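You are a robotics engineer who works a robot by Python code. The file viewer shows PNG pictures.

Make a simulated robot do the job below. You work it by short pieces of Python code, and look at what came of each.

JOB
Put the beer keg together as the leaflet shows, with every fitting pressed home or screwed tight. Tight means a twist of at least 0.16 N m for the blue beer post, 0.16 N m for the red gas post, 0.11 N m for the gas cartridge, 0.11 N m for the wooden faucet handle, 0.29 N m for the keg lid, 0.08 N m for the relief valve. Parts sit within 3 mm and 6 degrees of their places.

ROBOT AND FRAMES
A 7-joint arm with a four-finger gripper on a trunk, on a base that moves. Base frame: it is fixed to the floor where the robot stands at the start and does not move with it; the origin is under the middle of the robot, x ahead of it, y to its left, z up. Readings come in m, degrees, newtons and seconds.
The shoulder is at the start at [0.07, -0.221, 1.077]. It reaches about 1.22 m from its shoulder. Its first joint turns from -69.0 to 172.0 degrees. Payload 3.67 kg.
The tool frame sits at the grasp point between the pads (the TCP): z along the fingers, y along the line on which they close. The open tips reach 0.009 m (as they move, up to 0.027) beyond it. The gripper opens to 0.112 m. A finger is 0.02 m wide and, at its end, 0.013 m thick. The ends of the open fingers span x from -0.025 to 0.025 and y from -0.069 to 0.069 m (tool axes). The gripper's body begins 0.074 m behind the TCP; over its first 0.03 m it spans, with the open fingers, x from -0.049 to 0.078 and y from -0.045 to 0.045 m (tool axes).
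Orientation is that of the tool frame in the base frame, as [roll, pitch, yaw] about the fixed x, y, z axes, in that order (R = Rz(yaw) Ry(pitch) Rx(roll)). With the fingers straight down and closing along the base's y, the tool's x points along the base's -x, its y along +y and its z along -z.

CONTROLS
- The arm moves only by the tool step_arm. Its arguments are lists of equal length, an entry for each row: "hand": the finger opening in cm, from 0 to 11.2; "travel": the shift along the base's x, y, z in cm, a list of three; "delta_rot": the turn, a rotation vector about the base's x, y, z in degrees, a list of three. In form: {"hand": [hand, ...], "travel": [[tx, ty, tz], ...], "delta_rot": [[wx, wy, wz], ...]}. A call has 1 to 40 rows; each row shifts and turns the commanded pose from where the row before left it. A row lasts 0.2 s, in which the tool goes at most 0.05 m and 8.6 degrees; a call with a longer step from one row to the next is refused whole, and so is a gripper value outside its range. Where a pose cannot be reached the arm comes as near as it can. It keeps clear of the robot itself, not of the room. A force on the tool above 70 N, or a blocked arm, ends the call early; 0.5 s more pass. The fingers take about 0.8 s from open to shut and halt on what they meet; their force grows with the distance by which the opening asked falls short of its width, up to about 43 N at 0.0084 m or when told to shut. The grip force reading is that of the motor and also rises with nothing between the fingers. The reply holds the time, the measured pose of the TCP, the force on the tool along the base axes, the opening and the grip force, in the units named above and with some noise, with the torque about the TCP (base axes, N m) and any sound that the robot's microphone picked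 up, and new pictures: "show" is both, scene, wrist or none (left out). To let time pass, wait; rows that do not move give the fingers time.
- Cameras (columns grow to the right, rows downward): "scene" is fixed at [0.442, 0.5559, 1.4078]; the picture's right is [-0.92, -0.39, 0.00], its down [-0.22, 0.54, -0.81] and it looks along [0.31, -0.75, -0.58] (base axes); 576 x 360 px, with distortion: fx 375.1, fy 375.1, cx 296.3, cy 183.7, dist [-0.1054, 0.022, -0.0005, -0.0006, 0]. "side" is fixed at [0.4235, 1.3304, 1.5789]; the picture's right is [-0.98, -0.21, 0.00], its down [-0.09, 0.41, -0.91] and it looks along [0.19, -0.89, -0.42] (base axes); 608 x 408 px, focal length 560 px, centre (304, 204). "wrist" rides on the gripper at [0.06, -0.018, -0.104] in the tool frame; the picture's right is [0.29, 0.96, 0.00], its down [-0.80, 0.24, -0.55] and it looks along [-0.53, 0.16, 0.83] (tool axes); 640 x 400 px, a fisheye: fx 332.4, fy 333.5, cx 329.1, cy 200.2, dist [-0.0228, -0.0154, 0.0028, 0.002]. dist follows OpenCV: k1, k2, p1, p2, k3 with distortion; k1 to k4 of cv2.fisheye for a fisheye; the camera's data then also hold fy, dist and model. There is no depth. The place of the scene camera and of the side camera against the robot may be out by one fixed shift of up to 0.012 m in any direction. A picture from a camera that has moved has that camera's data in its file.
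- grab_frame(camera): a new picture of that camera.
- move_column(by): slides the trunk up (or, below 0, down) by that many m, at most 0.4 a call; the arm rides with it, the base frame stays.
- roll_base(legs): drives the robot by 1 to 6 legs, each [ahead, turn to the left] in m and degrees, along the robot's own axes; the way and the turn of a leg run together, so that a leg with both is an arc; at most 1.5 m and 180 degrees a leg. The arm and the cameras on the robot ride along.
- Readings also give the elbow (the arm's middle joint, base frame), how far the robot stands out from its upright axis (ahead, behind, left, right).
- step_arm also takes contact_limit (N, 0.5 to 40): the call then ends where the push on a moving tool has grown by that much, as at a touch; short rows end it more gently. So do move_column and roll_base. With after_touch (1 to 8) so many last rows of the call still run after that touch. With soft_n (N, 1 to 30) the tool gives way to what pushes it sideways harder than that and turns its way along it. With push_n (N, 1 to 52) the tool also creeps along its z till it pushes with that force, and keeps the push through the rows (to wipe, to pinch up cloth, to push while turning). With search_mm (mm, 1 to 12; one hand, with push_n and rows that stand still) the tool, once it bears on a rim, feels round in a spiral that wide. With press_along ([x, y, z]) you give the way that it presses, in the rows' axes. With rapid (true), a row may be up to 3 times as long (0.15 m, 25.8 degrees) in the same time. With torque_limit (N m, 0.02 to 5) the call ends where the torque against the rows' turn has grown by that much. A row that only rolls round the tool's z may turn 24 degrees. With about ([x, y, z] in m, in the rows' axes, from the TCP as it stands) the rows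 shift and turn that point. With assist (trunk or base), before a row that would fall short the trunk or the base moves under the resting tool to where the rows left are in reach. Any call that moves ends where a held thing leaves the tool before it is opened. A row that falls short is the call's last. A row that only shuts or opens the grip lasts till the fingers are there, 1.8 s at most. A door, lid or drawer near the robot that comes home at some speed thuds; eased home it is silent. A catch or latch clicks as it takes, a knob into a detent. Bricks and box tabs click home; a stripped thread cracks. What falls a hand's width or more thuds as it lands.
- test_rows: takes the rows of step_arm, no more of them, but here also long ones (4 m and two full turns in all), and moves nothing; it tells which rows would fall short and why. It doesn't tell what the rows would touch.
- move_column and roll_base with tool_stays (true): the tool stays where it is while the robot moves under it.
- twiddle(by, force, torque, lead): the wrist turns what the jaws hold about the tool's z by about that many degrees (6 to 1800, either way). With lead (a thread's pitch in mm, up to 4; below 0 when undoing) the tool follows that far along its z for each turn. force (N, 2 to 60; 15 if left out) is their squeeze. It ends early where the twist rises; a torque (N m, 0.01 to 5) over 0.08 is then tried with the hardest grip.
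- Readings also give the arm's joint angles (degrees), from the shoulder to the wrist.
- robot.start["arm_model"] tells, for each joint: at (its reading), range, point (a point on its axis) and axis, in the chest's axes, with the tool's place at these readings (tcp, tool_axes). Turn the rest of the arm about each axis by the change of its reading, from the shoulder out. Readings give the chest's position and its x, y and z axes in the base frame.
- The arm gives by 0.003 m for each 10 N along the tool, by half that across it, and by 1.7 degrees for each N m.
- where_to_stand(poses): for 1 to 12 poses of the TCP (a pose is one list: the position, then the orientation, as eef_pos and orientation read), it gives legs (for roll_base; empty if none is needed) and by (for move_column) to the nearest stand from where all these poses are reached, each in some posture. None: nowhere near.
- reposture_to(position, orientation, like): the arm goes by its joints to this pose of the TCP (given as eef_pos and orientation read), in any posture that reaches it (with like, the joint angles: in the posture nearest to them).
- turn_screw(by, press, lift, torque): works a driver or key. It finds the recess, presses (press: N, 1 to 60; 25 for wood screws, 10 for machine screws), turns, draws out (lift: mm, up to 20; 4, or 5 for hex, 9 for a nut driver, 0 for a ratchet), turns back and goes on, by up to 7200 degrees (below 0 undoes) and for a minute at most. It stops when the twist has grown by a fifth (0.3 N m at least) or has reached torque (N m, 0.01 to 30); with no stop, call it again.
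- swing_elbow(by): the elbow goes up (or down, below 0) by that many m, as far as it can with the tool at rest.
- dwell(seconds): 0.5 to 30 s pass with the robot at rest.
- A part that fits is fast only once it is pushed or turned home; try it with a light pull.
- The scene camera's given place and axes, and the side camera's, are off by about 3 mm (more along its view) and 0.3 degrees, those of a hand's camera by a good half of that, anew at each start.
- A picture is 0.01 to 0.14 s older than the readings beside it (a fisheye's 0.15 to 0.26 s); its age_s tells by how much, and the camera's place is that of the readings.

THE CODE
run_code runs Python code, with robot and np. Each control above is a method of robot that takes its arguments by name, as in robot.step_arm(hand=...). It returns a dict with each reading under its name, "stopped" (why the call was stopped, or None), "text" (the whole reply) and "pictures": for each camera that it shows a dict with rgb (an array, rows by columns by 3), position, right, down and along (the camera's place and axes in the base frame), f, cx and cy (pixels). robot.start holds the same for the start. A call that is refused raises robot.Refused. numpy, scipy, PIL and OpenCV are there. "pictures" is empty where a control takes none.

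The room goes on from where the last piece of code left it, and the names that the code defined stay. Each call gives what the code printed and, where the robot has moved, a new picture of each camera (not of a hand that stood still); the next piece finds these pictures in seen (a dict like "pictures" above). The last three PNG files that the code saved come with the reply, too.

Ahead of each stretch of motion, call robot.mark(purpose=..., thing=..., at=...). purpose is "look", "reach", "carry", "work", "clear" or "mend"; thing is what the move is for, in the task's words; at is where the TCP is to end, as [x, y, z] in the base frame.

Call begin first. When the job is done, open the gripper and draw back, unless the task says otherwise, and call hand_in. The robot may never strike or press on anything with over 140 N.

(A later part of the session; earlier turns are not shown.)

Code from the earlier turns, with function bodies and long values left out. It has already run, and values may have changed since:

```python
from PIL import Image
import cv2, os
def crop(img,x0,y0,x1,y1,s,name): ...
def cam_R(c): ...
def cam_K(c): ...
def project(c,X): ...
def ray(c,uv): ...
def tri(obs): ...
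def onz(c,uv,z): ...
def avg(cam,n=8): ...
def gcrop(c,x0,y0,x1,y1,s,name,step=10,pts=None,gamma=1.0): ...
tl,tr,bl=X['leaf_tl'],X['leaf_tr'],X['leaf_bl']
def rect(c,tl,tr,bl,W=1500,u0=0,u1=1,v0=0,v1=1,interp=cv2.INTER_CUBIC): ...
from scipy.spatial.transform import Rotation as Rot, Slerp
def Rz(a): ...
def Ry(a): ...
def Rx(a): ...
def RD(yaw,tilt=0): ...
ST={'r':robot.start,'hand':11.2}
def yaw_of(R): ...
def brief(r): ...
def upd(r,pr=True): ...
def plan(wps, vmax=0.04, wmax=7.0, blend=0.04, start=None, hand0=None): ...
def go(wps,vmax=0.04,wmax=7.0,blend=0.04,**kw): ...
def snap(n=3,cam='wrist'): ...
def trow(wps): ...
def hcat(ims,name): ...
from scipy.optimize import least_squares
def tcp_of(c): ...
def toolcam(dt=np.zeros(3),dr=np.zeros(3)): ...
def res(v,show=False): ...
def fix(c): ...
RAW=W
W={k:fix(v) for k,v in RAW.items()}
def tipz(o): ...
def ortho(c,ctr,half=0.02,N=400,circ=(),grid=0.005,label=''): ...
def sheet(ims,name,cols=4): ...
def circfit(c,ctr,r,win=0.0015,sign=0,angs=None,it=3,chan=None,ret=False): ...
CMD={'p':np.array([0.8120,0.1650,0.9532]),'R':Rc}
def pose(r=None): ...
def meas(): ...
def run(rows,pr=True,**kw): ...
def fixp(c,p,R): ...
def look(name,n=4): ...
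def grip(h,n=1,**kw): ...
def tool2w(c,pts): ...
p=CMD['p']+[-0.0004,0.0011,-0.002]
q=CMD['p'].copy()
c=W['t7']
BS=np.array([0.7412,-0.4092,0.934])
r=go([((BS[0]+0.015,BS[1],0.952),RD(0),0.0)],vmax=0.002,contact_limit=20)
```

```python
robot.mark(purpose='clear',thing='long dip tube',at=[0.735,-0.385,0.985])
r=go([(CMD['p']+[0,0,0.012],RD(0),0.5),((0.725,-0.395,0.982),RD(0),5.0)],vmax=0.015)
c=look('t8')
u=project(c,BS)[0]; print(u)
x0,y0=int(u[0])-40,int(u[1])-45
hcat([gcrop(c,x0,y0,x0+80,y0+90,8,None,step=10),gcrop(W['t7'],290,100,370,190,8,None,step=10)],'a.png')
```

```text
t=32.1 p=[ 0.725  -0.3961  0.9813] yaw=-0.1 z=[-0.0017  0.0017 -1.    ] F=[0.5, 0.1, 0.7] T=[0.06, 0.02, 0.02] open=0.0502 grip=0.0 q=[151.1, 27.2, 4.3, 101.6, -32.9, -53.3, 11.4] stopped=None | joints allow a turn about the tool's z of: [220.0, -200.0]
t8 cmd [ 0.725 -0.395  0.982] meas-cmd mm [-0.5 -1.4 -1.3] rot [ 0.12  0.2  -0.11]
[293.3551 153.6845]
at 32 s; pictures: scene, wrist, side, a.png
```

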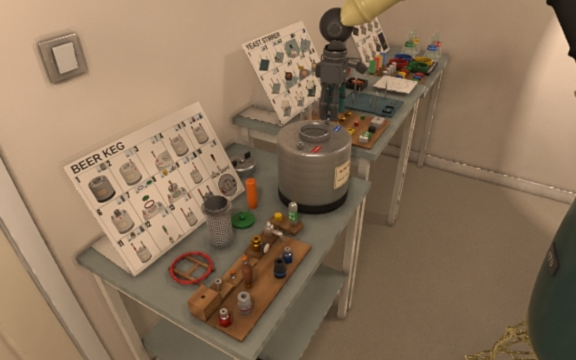

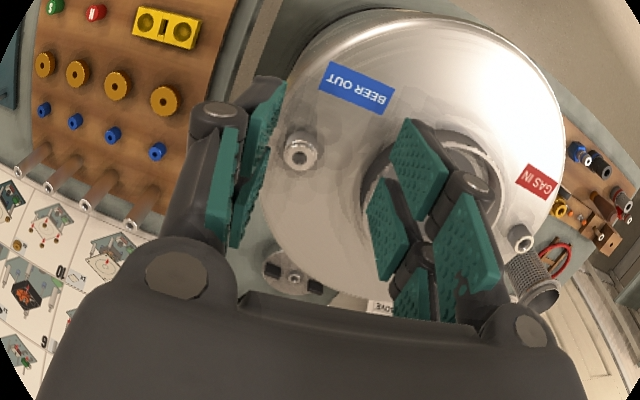

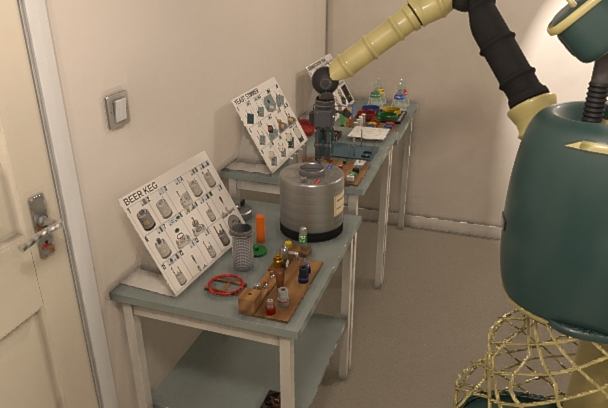

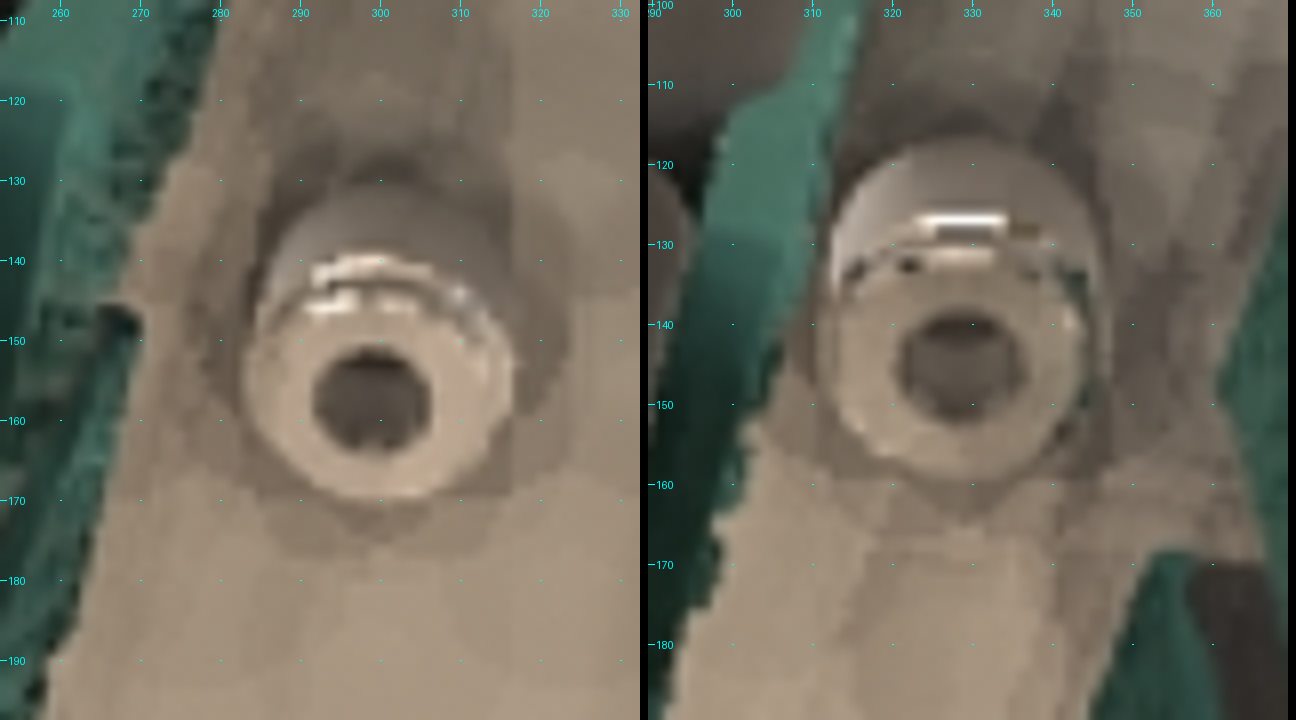

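```python
for k,uv in (('t2',(278.5,55.2)),('t3',(273.6,57.4))):
    for z in (0.762,0.766): print(k,z,circfit(W[k],onz(W[k],uv,z),0.007,sign=-1))
TY=-6.8
tgt=np.array([0.8075,0.1165,0.802])
robot.mark(purpose='reach',thing='short gas tube',at=tgt.tolist())
r=go([((0.74,-0.30,1.005),RD(0),None),((0.77,-0.12,0.99),RD(-3),None),((0.8075,0.10,0.88),RD(TY),3.2),(tgt,RD(TY),3.0)],vmax=0.045,blend=0.06)
c=look('s1')
for z in (0.762,0.766,0.77): print(z,circfit(c,[tgt[0],tgt[1],z],0.007,win=0.003,sign=-1))
gcrop(c,220,40,440,260,4,'a.png',step=20,pts=project(c,tool2w(c,[[0,0,z] for z in (0.027,0.036)])))
```

```text
t2 0.762 (array([0.8089, 0.1162, 0.762 ]), np.float64(0.007328591741548385), 0.14418978859740816, 72)
t2 0.766 (array([0.8081, 0.1166, 0.766 ]), np.float64(0.007227534803752748), 0.14600361224097408, 72)
t3 0.762 (array([0.8077, 0.1172, 0.762 ]), np.float64(0.007342953842065698), 0.14095606532996824, 72)
t3 0.766 (array([0.8069, 0.1176, 0.766 ]), np.float64(0.007235717494595845), 0.14100087271481715, 72)
t=36.2 p=[0.8082 0.1141 0.8003] yaw=-6.7 z=[-0.0021 -0.0033 -1.    ] F=[-1.5, -0.3, 0.8] T=[0.0, 0.0, 0.0] open=0.0304 grip=0.2 q=[124.4, -13.0, 23.3, 80.2, -17.2, -45.4, 42.8] stopped=None | joints allow a turn about the tool's z of: [40.0, -240.0]
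s1 cmd [0.8075 0.1165 0.802 ] meas-cmd mm [ 0.4 -1.5 -2.1] rot [-0.17  0.07  0.02]
0.762 (array([0.8116, 0.1182, 0.762 ]), np.float64(0.00730687108807315), 0.14202739766400357, 72)
0.766 (array([0.8098, 0.1178, 0.766 ]), np.float64(0.007101858236272349), 0.14581601702087993, 72)
0.77 (array([0.808 , 0.1175, 0.77  ]), np.float64(0.006908895538633071), 0.14836187332755443, 72)
at 36 s; pictures: scene, wrist, side, a.png
```

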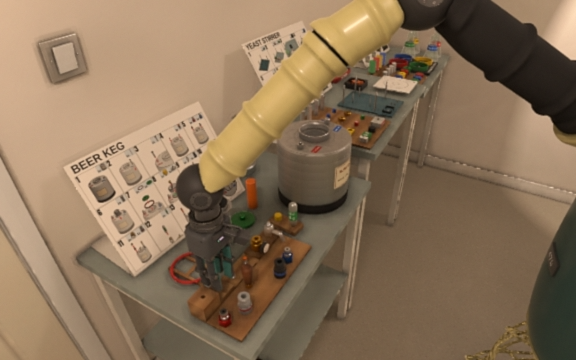

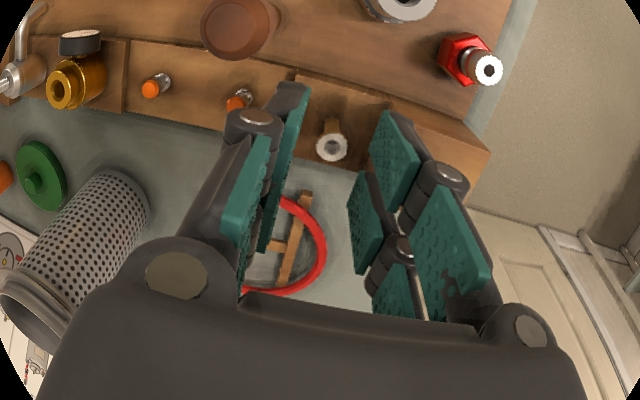

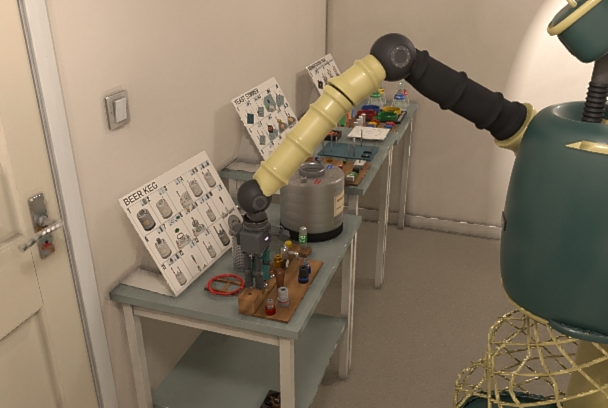

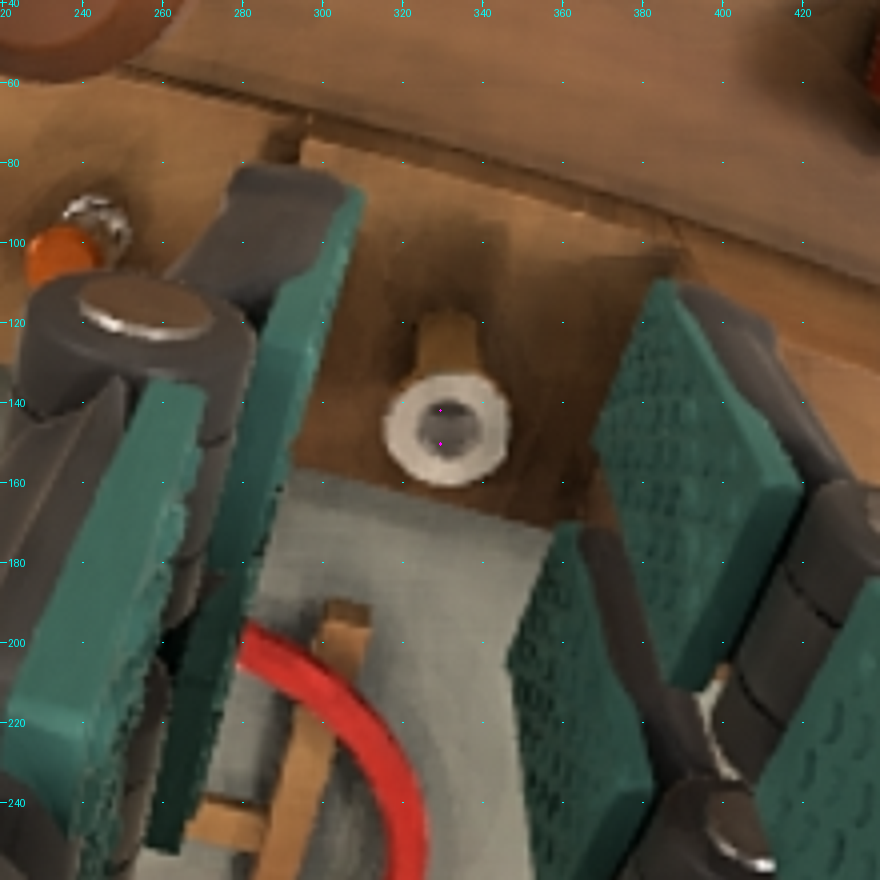

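```python
def look(name,n=4,k=0.35):
    c=avg('wrist',n); c['open']=ST['r']['opening']; m=meas(); d=m[0]-CMD['p']; CMD['p']=CMD['p']+k*d
    c['cmd']=pose(); c['meas']=m; RAW[name]=c
    R=Rot.from_matrix(np.array([c['cmd'][1],m[1]])).mean().as_matrix()
    W[name]=fixp(c,c['cmd'][0],R)
    print(name,'at',c['cmd'][0],'meas-cmd mm',(d*1000).round(1),'rot',np.degrees(Rot.from_matrix(m[1]@c['cmd'][1].T).as_rotvec()).round(2))
    return W[name]
p=np.array([0.8087,0.1176,0.768+0.018])
robot.mark(purpose='reach',thing='short gas tube',at=p.tolist())
r=go([(p,RD(TY),2.1)],vmax=0.012)
r=grip(0.3)
GS=np.array([0.7606,-0.2467,0.934])
robot.mark(purpose='carry',thing='short gas tube',at=[GS[0],GS[1],1.015])
r=go([(p+[0,0,0.035],RD(TY),None)],vmax=0.02)
r=go([(p+[0,0,0.10],RD(TY),None),((0.775,-0.08,1.02),RD(TY),None),((GS[0],GS[1]-0.000,1.025),RD(TY),None)],vmax=0.045,blend=0.08)
c=look('s2')
gcrop(c,280,60,400,200,7,'a.png',step=10,pts=project(c,np.r_[tool2w(c,[[0,0,z] for z in (0.018,0.06)]),[GS]]))
S1=avg('scene',6); D1=avg('side',6)
hcat([gcrop(S1,280,100,320,155,12,None),gcrop(D1,285,135,325,190,12,None)],'b.png')
```

```text
t=37.2 p=[0.8083 0.1162 0.7847] yaw=-6.7 z=[-0.0019 -0.0015 -1.    ] F=[-0.5, -0.9, 0.1] T=[0.03, -0.01, 0.0] open=0.0204 grip=0.1 q=[123.1, -13.4, 22.7, 79.7, -17.3, -44.5, 42.8] stopped=None | joints allow a turn about the tool's z of: [50.0, -240.0]
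t=37.8 p=[0.808  0.1173 0.7846] yaw=-6.7 z=[-0.0019 -0.0015 -1.    ] F=[-0.4, -0.4, 0.5] T=[0.04, 0.04, -0.03] open=0.0082 grip=19.5 q=[123.1, -13.5, 22.8, 79.6, -17.3, -44.5, 42.8] stopped=None | mean force: [-0.2, -0.34, -0.12] | joints allow a turn about the tool's z of: [50.0, -240.0]
t=39.1 p=[0.808  0.1176 0.8188] yaw=-6.7 z=[-0.0019 -0.0015 -1.    ] F=[0.1, 0.4, 0.6] T=[0.01, -0.01, -0.01] open=0.0082 grip=19.6 q=[125.8, -12.9, 23.6, 80.1, -16.5, -46.7, 42.4] stopped=None | joints allow a turn about the tool's z of: [40.0, -240.0]
t=42.2 p=[ 0.7605 -0.2469  1.0237] yaw=-6.7 z=[-0.0019 -0.0015 -1.    ] F=[0.0, 0.3, -0.5] T=[0.0, -0.03, -0.01] open=0.0082 grip=19.5 q=[148.8, 16.2, 12.9, 98.2, -24.9, -55.7, 24.5] stopped=None | joints allow a turn about the tool's z of: [150.0, -220.0]
s2 at [ 0.7606 -0.2467  1.0245] meas-cmd mm [ 0.  -0.1 -1.3] rot [-0.04  0.12  0.07]
at 42 s; pictures: scene, wrist, side, a.png, b.png
```

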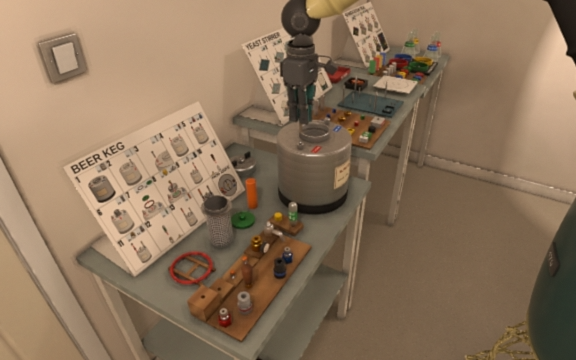

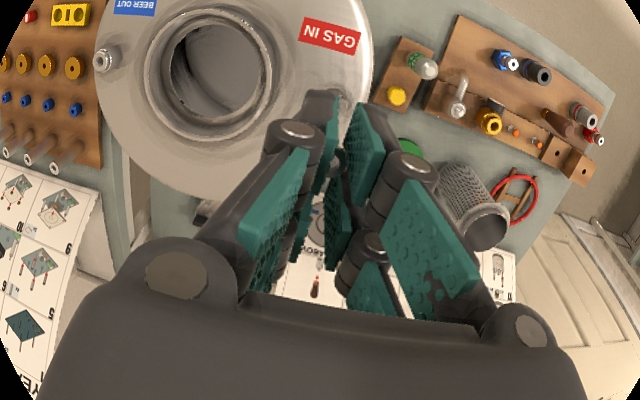

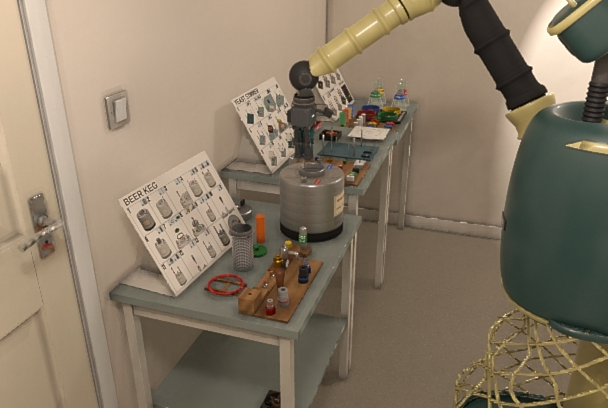

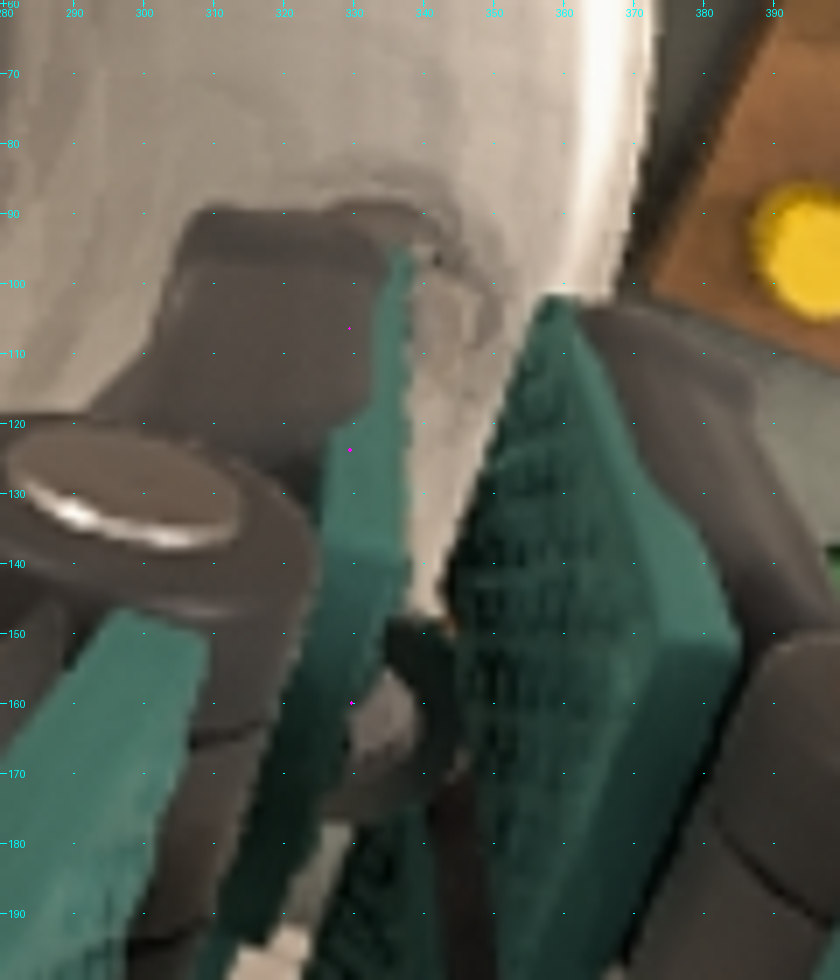

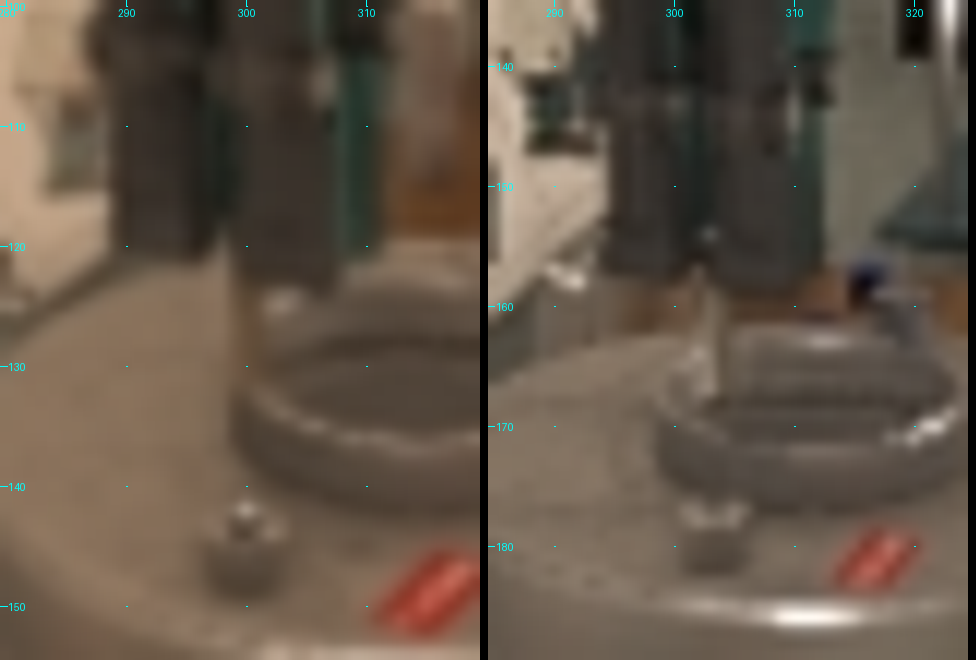

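```python
def label_quad(c,ctr,col,half=0.035,N=700,dbg=False):
    # corners of a keg label in the picture, via an ortho view
    t=np.linspace(half,-half,N); xx,yy=np.meshgrid(t,t,indexing='ij')
    Pn=np.c_[ctr[0]+xx.ravel(),ctr[1]+yy.ravel(),np.full(N*N,ctr[2])]
    p=project(c,Pn).reshape(N,N,2).astype(np.float32)
    im=cv2.remap(c['rgb'].astype(np.float32),p[...,0],p[...,1],cv2.INTER_LINEAR)
    sc=(im[...,0]-im[...,1]) if col=='r' else (im[...,2]-im[...,0])
    hi=np.percentile(sc,96); lo=np.median(sc)
    from skimage import measure
def label_quad(c,ctr,col,half=0.035,N=700):
    t=np.linspace(half,-half,N); xx,yy=np.meshgrid(t,t,indexing='ij')
    Pn=np.c_[ctr[0]+xx.ravel(),ctr[1]+yy.ravel(),np.full(N*N,ctr[2])]
    p=project(c,Pn).reshape(N,N,2).astype(np.float32)
    im=cv2.remap(c['rgb'].astype(np.float32),p[...,0],p[...,1],cv2.INTER_LINEAR)
    sc=(im[...,0]-im[...,1]) if col=='r' else (im[...,2]-im[...,0])
    hi=np.percentile(sc,96); lo=np.median(sc)
    m=(sc>(hi+lo)/2).astype(np.uint8)
    m=cv2.morphologyEx(m,cv2.MORPH_CLOSE,np.ones((25,25),np.uint8))
    cs,_=cv2.findContours(m,cv2.RETR_EXTERNAL,cv2.CHAIN_APPROX_NONE); k=max(cs,key=cv2.contourArea)[:,0].astype(float)
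    w=np.c_[ctr[0]+half-k[:,1]*2*half/(N-1),ctr[1]+half-k[:,0]*2*half/(N-1)]
    def f(q):
        a=q[2]; d=w-q[:2]; u=d[:,0]*np.cos(a)+d[:,1]*np.sin(a); v=-d[:,0]*np.sin(a)+d[:,1]*np.cos(a)
        return np.maximum(abs(u)-q[3],abs(v)-q[4])*1000
    r=least_squares(f,[*w.mean(0),np.radians(-6.8),0.007,0.017],loss='cauchy',f_scale=0.2,x_scale=[1e-3,1e-3,.02,1e-3,1e-3])
    return np.r_[r.x[:2],ctr[2]],np.degrees(r.x[2]),r.x[3:]*2000,np.median(abs(r.fun))
ZL=0.92
print(onz(W['keg1'],(387,150),ZL),onz(W['t7'],(390,73),ZL))
LR=onz(W['keg1'],(387,150),ZL); LB=onz(W['t7'],(390,73),ZL)
for k in ('keg1','t4','t5','t6','t7','t8','s2'):
    for col,L0 in(('r',LR),('b',LB)):
        try: print(k,col,W[k]['P'],*[np.round(x,4) for x in label_quad(W[k],L0,col)])
        except Exception as e: print(k,col,'fail',e)
ims=[ortho(W[k],[0.751,-0.328,0.934],0.115,500,grid=0.02,circ=(0.0425,),label=k) for k in('keg1','t4','t5','t7','t8','s2')]
sheet(ims,'a.png',3)
```

```text
[ 0.7174 -0.2578  0.92  ] [ 0.7053 -0.3892  0.92  ]
keg1 r [ 0.6892 -0.3114  1.0391] [ 0.7176 -0.2572  0.92  ] -6.413 [15.9945 35.9483] 0.0692
keg1 b [ 0.6892 -0.3114  1.0391] [ 0.7024 -0.3909  0.92  ] -6.4453 [15.8001 33.3477] 0.0656
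t4 r [ 0.7413 -0.4068  1.185 ] [ 0.7181 -0.2569  0.92  ] -6.0967 [15.7493 35.2281] 0.081
t4 b [ 0.7413 -0.4068  1.185 ] [ 0.7029 -0.3915  0.92  ] -6.433 [16.1189 35.8588] 0.0611
t5 r [ 0.7413 -0.4103  1.152 ] [ 0.7194 -0.2553  0.92  ] -6.192 [15.4111 35.6207] 0.0674
t5 b [ 0.7413 -0.4103  1.152 ] [ 0.7043 -0.3898  0.92  ] -6.7407 [15.8909 35.7173] 0.0444
t6 r [ 0.7409 -0.4092  0.975 ] [ 0.7186 -0.257   0.92  ] -6.3446 [15.317  34.9769] 0.0677
t6 b [ 0.7409 -0.4092  0.975 ] [ 0.7035 -0.3907  0.92  ] -6.4539 [15.5358 35.2838] 0.0372
t7 r [ 0.7417 -0.4085  0.9741] [ 0.7211 -0.2521  0.92  ] -6.4428 [15.7017 35.889 ] 0.0583
t7 b [ 0.7417 -0.4085  0.9741] [ 0.7055 -0.3894  0.92  ] -6.2289 [15.9737 36.1994] 0.04
t8 r [ 0.725 -0.395  0.982] [ 0.718  -0.2502  0.92  ] -6.3753 [15.8608 36.0875] 0.0631
t8 b [ 0.725 -0.395  0.982] [ 0.7028 -0.3873  0.92  ] -6.2901 [16.0118 36.2364] 0.0471
s2 r [ 0.7606 -0.2467  1.0245] [ 0.7189 -0.2543  0.92  ] -6.3165 [15.9521 35.8868] 0.0389
s2 b [ 0.7606 -0.2467  1.0245] [ 0.7064 -0.3899  0.92  ] -5.2477 [10.8903 35.703 ] 0.0899
at 42 s; pictures: a.png
```

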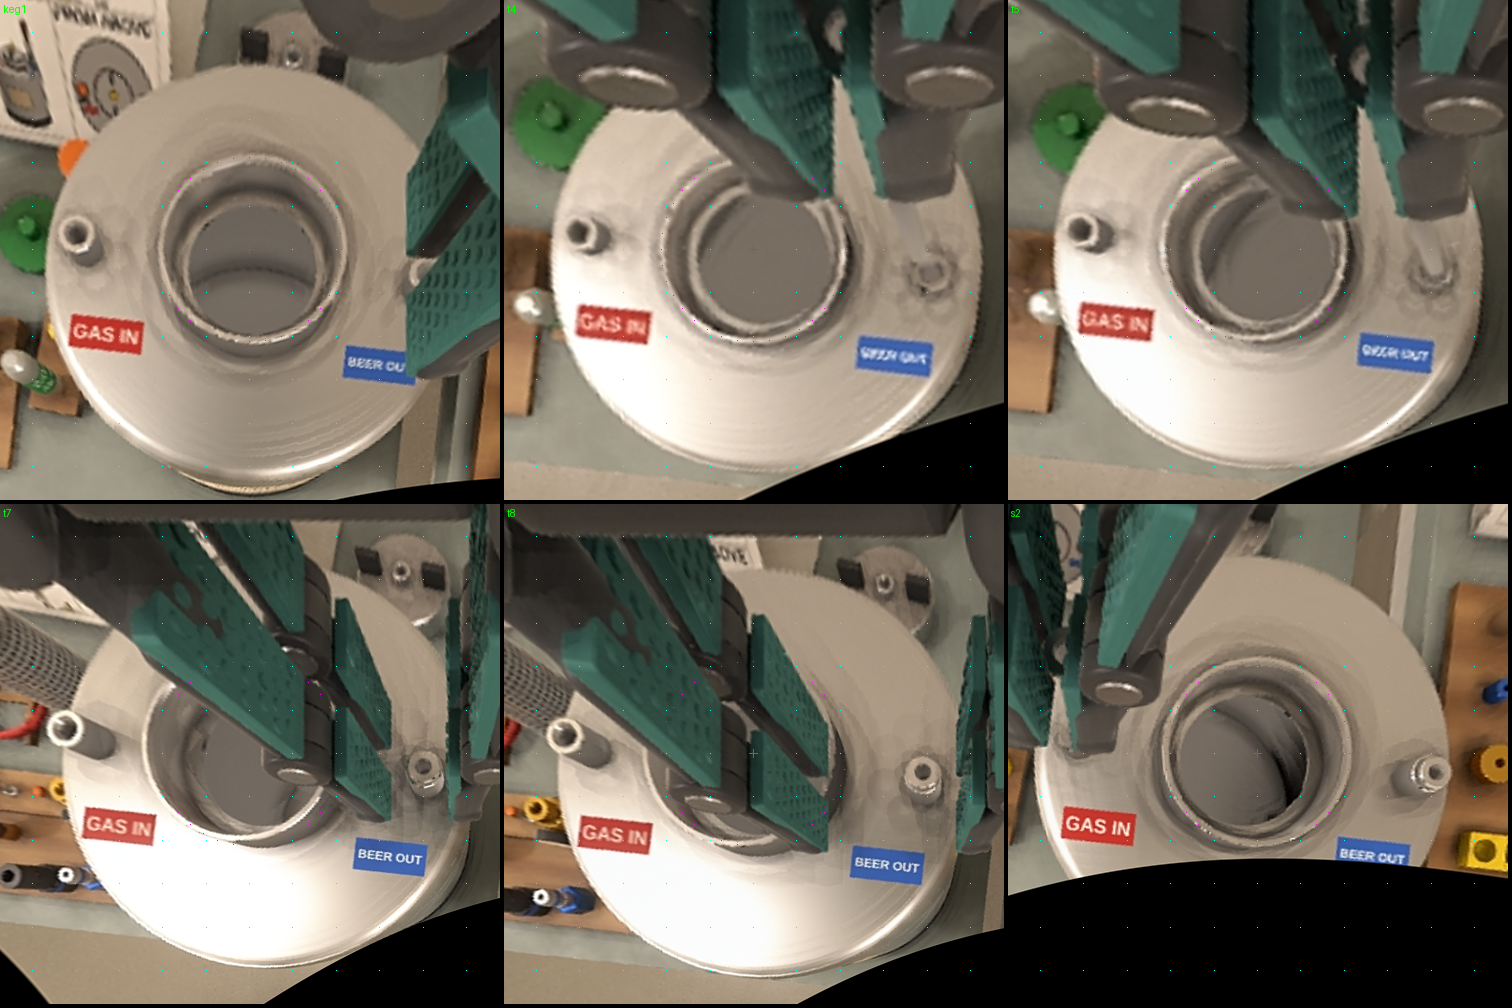

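```python
KY=-6.4
def keg_from(c,col,zl=0.92):
    L,a,sz,e=label_quad(c,LR if col=='r' else LB,col); L[2]=zl
    sg=1 if col=='r' else -1
    st=L+Rz(KY)@np.array([0.040,sg*0.0145,0]); st[2]=0.9325
    print(' label',col,L,round(a,2),sz.round(2),round(e,3),'-> stud',st)
    return st
def run(rows,pr=True,**kw):
    n=len(rows['hand']); r=None
    for i in range(0,n,40):
        sub={k:v[i:i+40] for k,v in rows.items()}
        p0=CMD['p'].copy(); Rs=[CMD['R'].copy()]; Ps=[p0]
        r=robot.step_arm(**sub,**kw); ST['hand']=sub['hand'][-1]
        for t,w in zip(sub['travel'],sub['delta_rot']):
            Ps.append(Ps[-1]+np.array(t)/100); Rs.append(Rot.from_rotvec(w,degrees=True).as_matrix()@Rs[-1])
        CMD['p'],CMD['R']=Ps[-1],Rs[-1]
        upd(r,pr)
        if r['stopped'] or 'push_n' in kw or 'soft_n' in kw:
            m=meas(); CMD['p']=m[0]
            if r['stopped'] and 'row\'s line' in r['stopped'] and 'push_n' not in kw and 'soft_n' not in kw:
                import re
                k=int(re.search(r'row (\d+)',r['stopped']).group(1)); d=Ps[k]-Ps[k-1]; ST['hand']=sub['hand'][k-1]
                if np.linalg.norm(d)>1e-6: d/=np.linalg.norm(d); CMD['p']=Ps[k-1]+d*(d@(m[0]-Ps[k-1]))
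                else: CMD['p']=Ps[k]
                CMD['R']=Rs[k]
            elif 'push_n' in kw and 'search_mm' not in kw and 'soft_n' not in kw and not r['stopped']:
                z=CMD['R'][:,2]; CMD['p']=Ps[-1]+z*(z@(m[0]-Ps[-1]))
            if np.degrees(Rot.from_matrix(m[1]@CMD['R'].T).magnitude())>0.7: CMD['R']=m[1]
            if pr: print('  rebased',CMD['p'],'meas',m[0])
            if r['stopped']: break
    return r
def brief(r):
    p,R=pose(r)
    s=f"t={r['time']} p={p} yaw={yaw_of(R):.1f} z={R[:2,2]} F={r['wrist_force']} T={r['torque']} open={r['opening']} grip={r['grip_force']} q={r['joint angles']}"
    known=('time:','eef_pos','orientation','wrist_force','torque:','opening:','grip_force','joint angles','elbow','trunk travel','robot x','stands out','chest')
    ex=[l for l in r['text'].split('\n') if not l.startswith(known)]
    print(s, '|', ' | '.join(ex))
g=keg_from(W['s2'],'r')
robot.mark(purpose='carry',thing='short gas tube',at=[g[0],g[1],0.96])
r=go([((g[0],g[1],1.0),RD(TY),None)],vmax=0.012)
r=go([((g[0],g[1],0.955),RD(TY),None)],vmax=0.004,contact_limit=3)
c=look('s3'); keg_from(c,'r')
```

```text
label r [ 0.7189 -0.2543  0.92  ] -6.32 [15.95 35.89] 0.039 -> stud [ 0.7603 -0.2443  0.9325]
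t=43.5 p=[ 0.7598 -0.2451  0.999 ] yaw=-6.7 z=[-0.0019 -0.0015] F=[0.6, 0.1, -0.7] T=[0.01, -0.01, -0.03] open=0.0082 grip=19.7 q=[147.4, 15.8, 12.4, 99.2, -25.2, -53.1, 24.9] | joints allow a turn about the tool's z of: [150.0, -220.0]
t=46.6 p=[ 0.7617 -0.2464  0.961 ] yaw=-6.7 z=[-0.0019 -0.0015] F=[0.2, 0.4, 2.3] T=[0.02, 0.03, 0.01] open=0.0082 grip=19.9 q=[144.8, 15.7, 12.0, 100.1, -26.3, -49.6, 25.6] | joints allow a turn about the tool's z of: [150.0, -220.0] | stopped in row 13: the force on the tool changed by as much as was asked; the commanded pose now lies on the row's line, as far along as the tool got
  rebased [ 0.7603 -0.2443  0.96  ] meas [ 0.761  -0.2464  0.96  ]
s3 at [ 0.7605 -0.2451  0.96  ] meas-cmd mm [ 0.7 -2.1  0. ] rot [-0.06  0.13  0.04]
 label r [ 0.7187 -0.254   0.92  ] -6.25 [15.85 35.79] 0.033 -> stud [ 0.76   -0.244   0.9325]
at 47 s; pictures: scene, wrist, side
```

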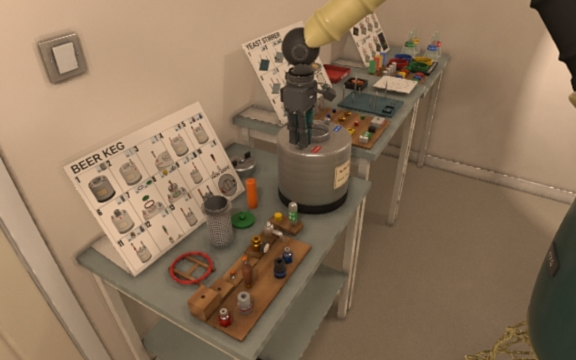

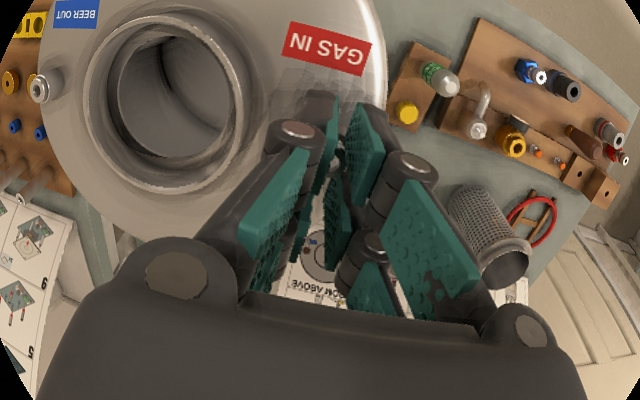

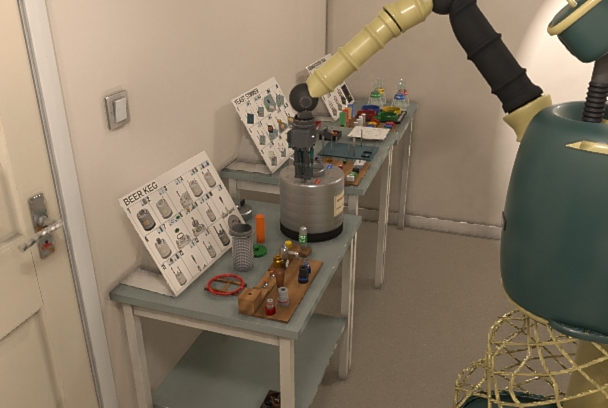

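```python
robot.mark(purpose='clear',thing='short gas tube',at=[0.760,-0.240,0.985])
r=grip(1.8)
r=go([(CMD['p']+[0,0.003,0.025],RD(TY),4.5)],vmax=0.015)
c=look('s4',6); g=keg_from(c,'r')
u=project(c,g)[0]; print(u)
x0,y0=int(u[0])-40,int(u[1])-45
gcrop(c,x0,y0,x0+80,y0+90,8,'a.png',step=10)
sh=np.array([0,-0.014,-0.002])
a=rect(c,tl+sh,tr+sh,bl+sh,W=1000,u0=0.55,u1=1.02,v0=0.62,v1=1.02); Image.fromarray(a).save('b.png')
```

```text
t=47.1 p=[ 0.7593 -0.2466  0.9599] yaw=-6.7 z=[-0.0019 -0.0015] F=[0.0, -0.9, 0.1] T=[-0.05, 0.01, 0.0] open=0.0182 grip=0.0 q=[144.9, 15.7, 12.0, 100.4, -26.3, -49.5, 25.7] | mean force: [0.28, 0.04, 0.84] | joints allow a turn about the tool's z of: [150.0, -220.0]
t=48.5 p=[ 0.7586 -0.2435  0.9832] yaw=-6.9 z=[0.0002 0.0017] F=[0.1, -0.9, -0.6] T=[0.01, 0.01, 0.01] open=0.045 grip=0.1 q=[146.5, 15.6, 12.4, 99.6, -25.4, -51.8, 25.3] | joints allow a turn about the tool's z of: [150.0, -220.0]
s4 at [ 0.7598 -0.2425  0.9846] meas-cmd mm [-2.1 -1.2 -1. ] rot [ 0.09  0.05 -0.05]
 label r [ 0.7188 -0.2541  0.92  ] -6.47 [15.79 35.66] 0.039 -> stud [ 0.7602 -0.2442  0.9325]
[325.9735 129.4452]
at 49 s; pictures: scene, wrist, side, a.png, b.png
```

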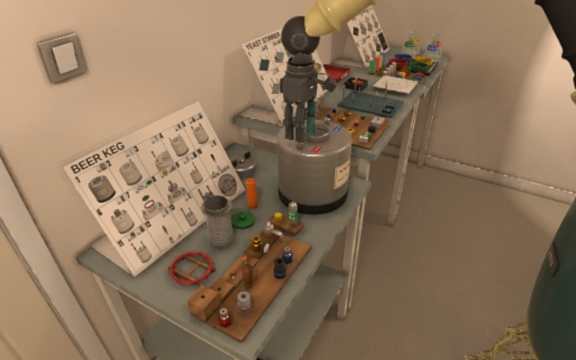

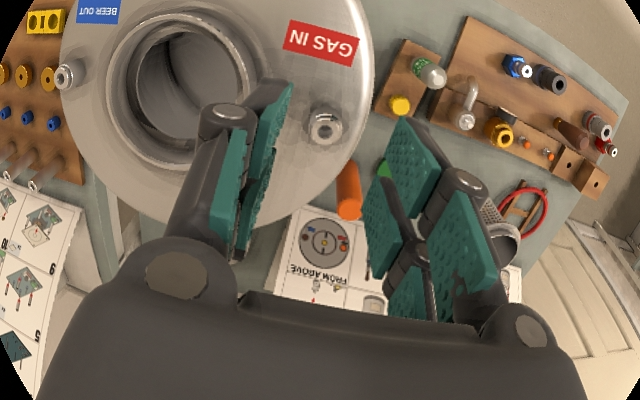

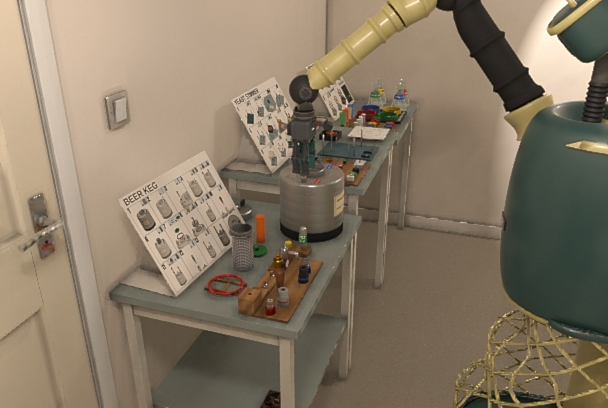

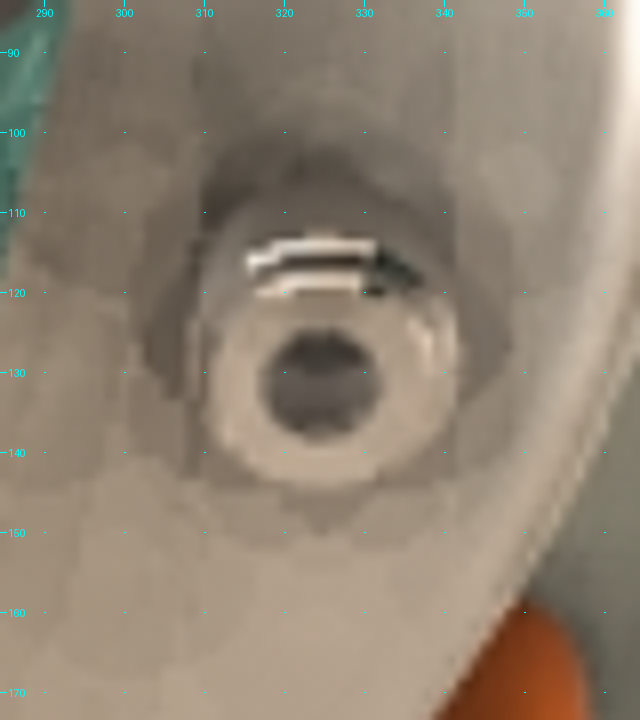

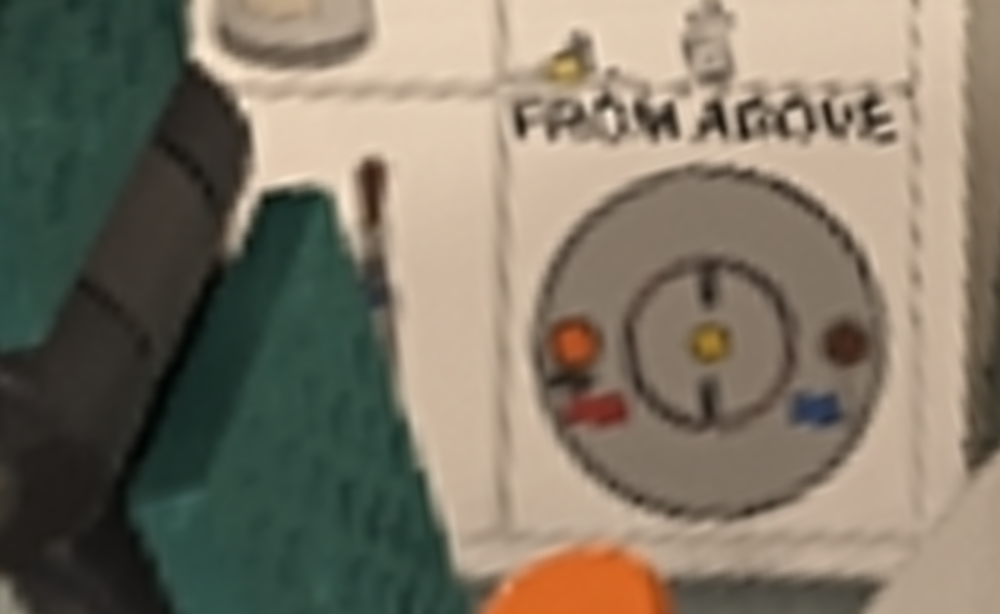

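```python
c=W['s1']
hcat([gcrop(c,130,60,185,110,10,None),gcrop(W['t3'],160,5,250,55,8,None)],'a.png')
hcat([gcrop(S1,220,245,260,290,14,None),gcrop(D1,250,258,290,303,14,None)],'b.png')
for z in (0.744,0.748,0.752):
    for k,uvs in (('s1',[(150,90)]),('t3',[(177,24),(225,37)]),('t2',[(187,23),(232,37)]),('t1',[(185.3,41.3),(228,54.2)]),('b1',[(398.8,137.1),(438.7,155.6)])):
        for uv in uvs:
            f=circfit(W[k],onz(W[k],uv,z),0.005,sign=-1,chan=[1,0,-1]); print(z,k,f[0],round(f[1]*1000,2),round(f[2],2))
```

```text
0.744 s1 [0.7984 0.0154 0.744 ] 5.45 0.2
0.744 t3 [0.7959 0.0172 0.744 ] 4.97 0.22
0.744 t3 [0.8016 0.0673 0.744 ] 4.93 0.08
0.744 t2 [0.7973 0.0172 0.744 ] 4.98 0.08
0.744 t2 [0.8029 0.0668 0.744 ] 4.78 0.07
0.744 t1 [0.7956 0.0191 0.744 ] 4.97 0.15
0.744 t1 [0.8011 0.0691 0.744 ] 4.8 0.08
0.744 b1 [0.7987 0.0209 0.744 ] 4.76 0.08
0.744 b1 [0.8043 0.071  0.744 ] 4.93 0.15
0.748 s1 [0.7972 0.0176 0.748 ] 5.34 0.19
0.748 t3 [0.7954 0.019  0.748 ] 4.89 0.21
0.748 t3 [0.801  0.0684 0.748 ] 4.86 0.08
0.748 t2 [0.7968 0.0188 0.748 ] 4.91 0.08
0.748 t2 [0.8023 0.0678 0.748 ] 4.72 0.08
0.748 t1 [0.7948 0.0207 0.748 ] 4.91 0.16
0.748 t1 [0.8003 0.0701 0.748 ] 4.74 0.1
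0.748 b1 [0.7973 0.0195 0.748 ] 4.7 0.08
0.748 b1 [0.8029 0.069  0.748 ] 4.87 0.15
0.752 s1 [0.7959 0.0198 0.752 ] 5.17 0.19
0.752 t3 [0.7948 0.0207 0.752 ] 4.81 0.22
0.752 t3 [0.8003 0.0695 0.752 ] 4.8 0.07
0.752 t2 [0.7962 0.0205 0.752 ] 4.84 0.08
0.752 t2 [0.8017 0.0688 0.752 ] 4.65 0.07
0.752 t1 [0.794  0.0224 0.752 ] 4.85 0.15
0.752 t1 [0.7994 0.0712 0.752 ] 4.67 0.09
0.752 b1 [0.796  0.0182 0.752 ] 4.64 0.08
0.752 b1 [0.8015 0.067  0.752 ] 4.81 0.15
at 49 s; pictures: a.png, b.png
```

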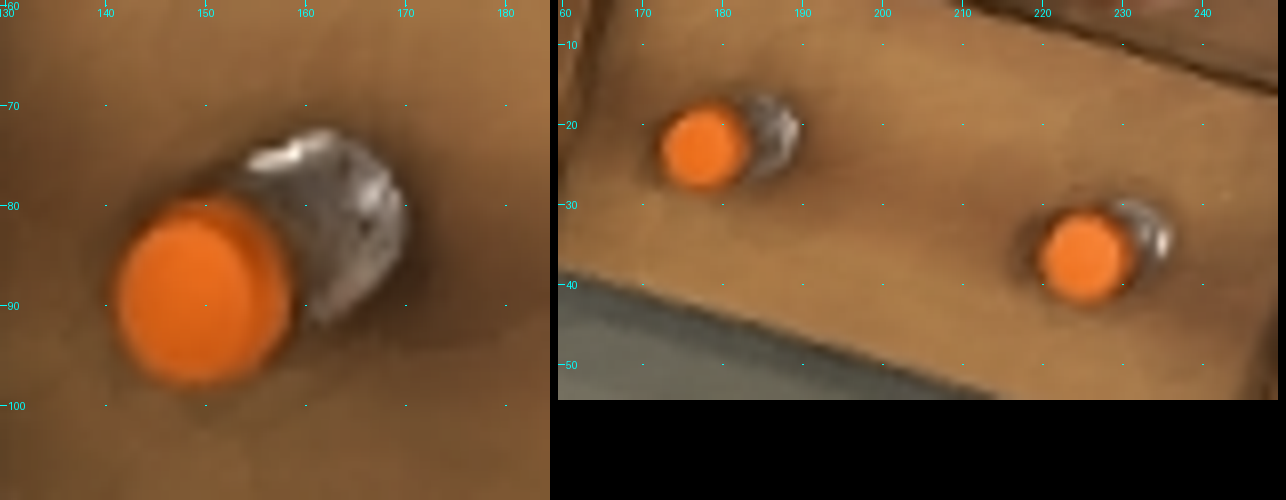

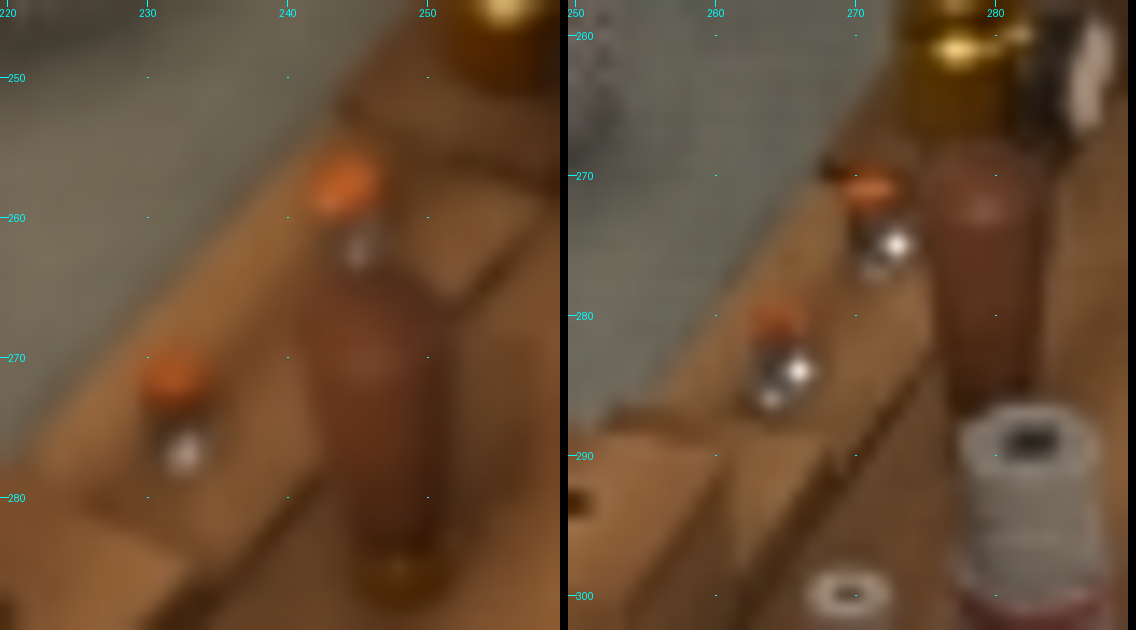

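```python
for z in (0.835,0.84,0.845):
    for k,uv in (('b1',(318.7,266)),('t3',(68,151)),('t1',(90,154)),('s3',(505,269)),('t2',(81,140))):
        f=circfit(W[k],onz(W[k],uv,z),0.027,win=0.004,sign=1); print(z,k,f[0],round(f[1]*1000,2),round(f[2],2))
hcat([gcrop(W['t3'],30,70,170,200,5,None,step=20),gcrop(W['s1'],0,160,160,370,4,None,step=20)],'a.png')
```

```text
0.835 b1 [ 0.9119 -0.0304  0.835 ] 31.03 0.28
0.835 t3 [ 0.9059 -0.0478  0.835 ] 30.81 0.17
0.835 t1 [ 0.9049 -0.0436  0.835 ] 30.35 0.22
0.835 s3 [ 0.9099 -0.0183  0.835 ] 30.74 0.29
0.835 t2 [ 0.9052 -0.0453  0.835 ] 30.25 0.18
0.84 b1 [ 0.9069 -0.0316  0.84  ] 30.31 0.27
0.84 t3 [ 0.9022 -0.043   0.84  ] 30.08 0.19
0.84 t1 [ 0.9012 -0.0395  0.84  ] 29.69 0.22
0.84 s3 [ 0.9052 -0.0236  0.84  ] 30.04 0.32
0.84 t2 [ 0.9018 -0.0409  0.84  ] 29.54 0.14
0.845 b1 [ 0.9019 -0.0328  0.845 ] 29.59 0.24
0.845 t3 [ 0.8985 -0.0382  0.845 ] 29.32 0.19
0.845 t1 [ 0.8976 -0.0353  0.845 ] 29.06 0.21
0.845 s3 [ 0.9007 -0.0287  0.845 ] 29.37 0.25
0.845 t2 [ 0.8909 -0.0342  0.845 ] 28.13 1.63
at 49 s; pictures: a.png
```

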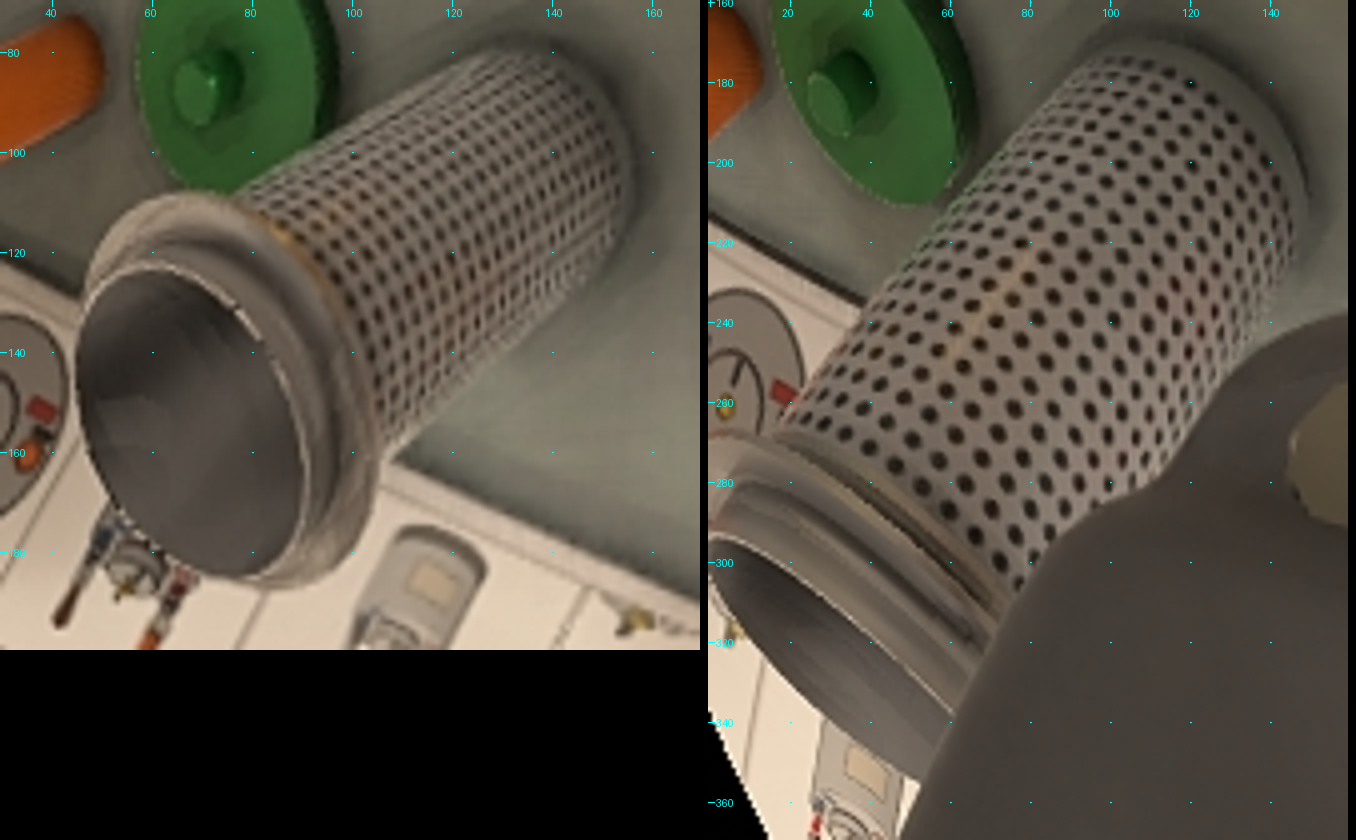

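```python
def off(p,yaw,x,y=0):  # TCP place that puts tool point (x,y) over p
    return np.array(p,float)-RD(yaw)@np.array([x,y,0])
P2=np.array([0.7962,0.0195,0.749]); P1=np.array([0.8018,0.0692,0.749])
tgt=off(P2,-20,0.015); tgt[2]=0.785
robot.mark(purpose='reach',thing='first poppet',at=tgt.tolist())
r=go([((0.775,-0.12,0.985),RD(-10),None),((tgt[0]-0.005,tgt[1],0.89),RD(-20),2.8),(tgt,RD(-20),2.6)],vmax=0.04,blend=0.06)
c=look('p1')
for z in (0.745,0.749,0.753): 
    f=circfit(c,np.r_[P2[:2],z],0.0047,win=0.003,sign=-1,chan=[1,0,-1]); print(z,f,c['R'].T@(f[0]-c['P']))
gcrop(c,240,40,440,240,5,'a.png',step=20,pts=project(c,tool2w(c,[[0.015,0,z] for z in (0.027,0.036,0.052)])))
```

```text
t=51.4 p=[0.809  0.0139 0.7832] yaw=-19.9 z=[-0.0006 -0.0016] F=[-0.3, -1.3, 0.3] T=[0.0, -0.04, 0.0] open=0.0263 grip=0.1 q=[125.6, -8.1, 17.6, 86.4, -15.0, -40.4, 48.3] | joints allow a turn about the tool's z of: [70.0, -250.0]
p1 at [0.8097 0.0143 0.7842] meas-cmd mm [-1.7 -0.3 -2.2] rot [-0.07  0.06  0.14]
0.745 (array([0.7981, 0.0175, 0.745 ]), np.float64(0.005256669415620854), 0.013470768163096735, 72) [ 0.012  -0.0009  0.0392]
0.749 (array([0.7967, 0.0175, 0.749 ]), np.float64(0.0051109300995295604), 0.013545408305234465, 72) [ 0.0133 -0.0013  0.0352]
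0.753 (array([0.7953, 0.0175, 0.753 ]), np.float64(0.004965314054524585), 0.0038862853921350915, 72) [ 0.0146 -0.0018  0.0312]
at 51 s; pictures: scene, wrist, side, a.png
```

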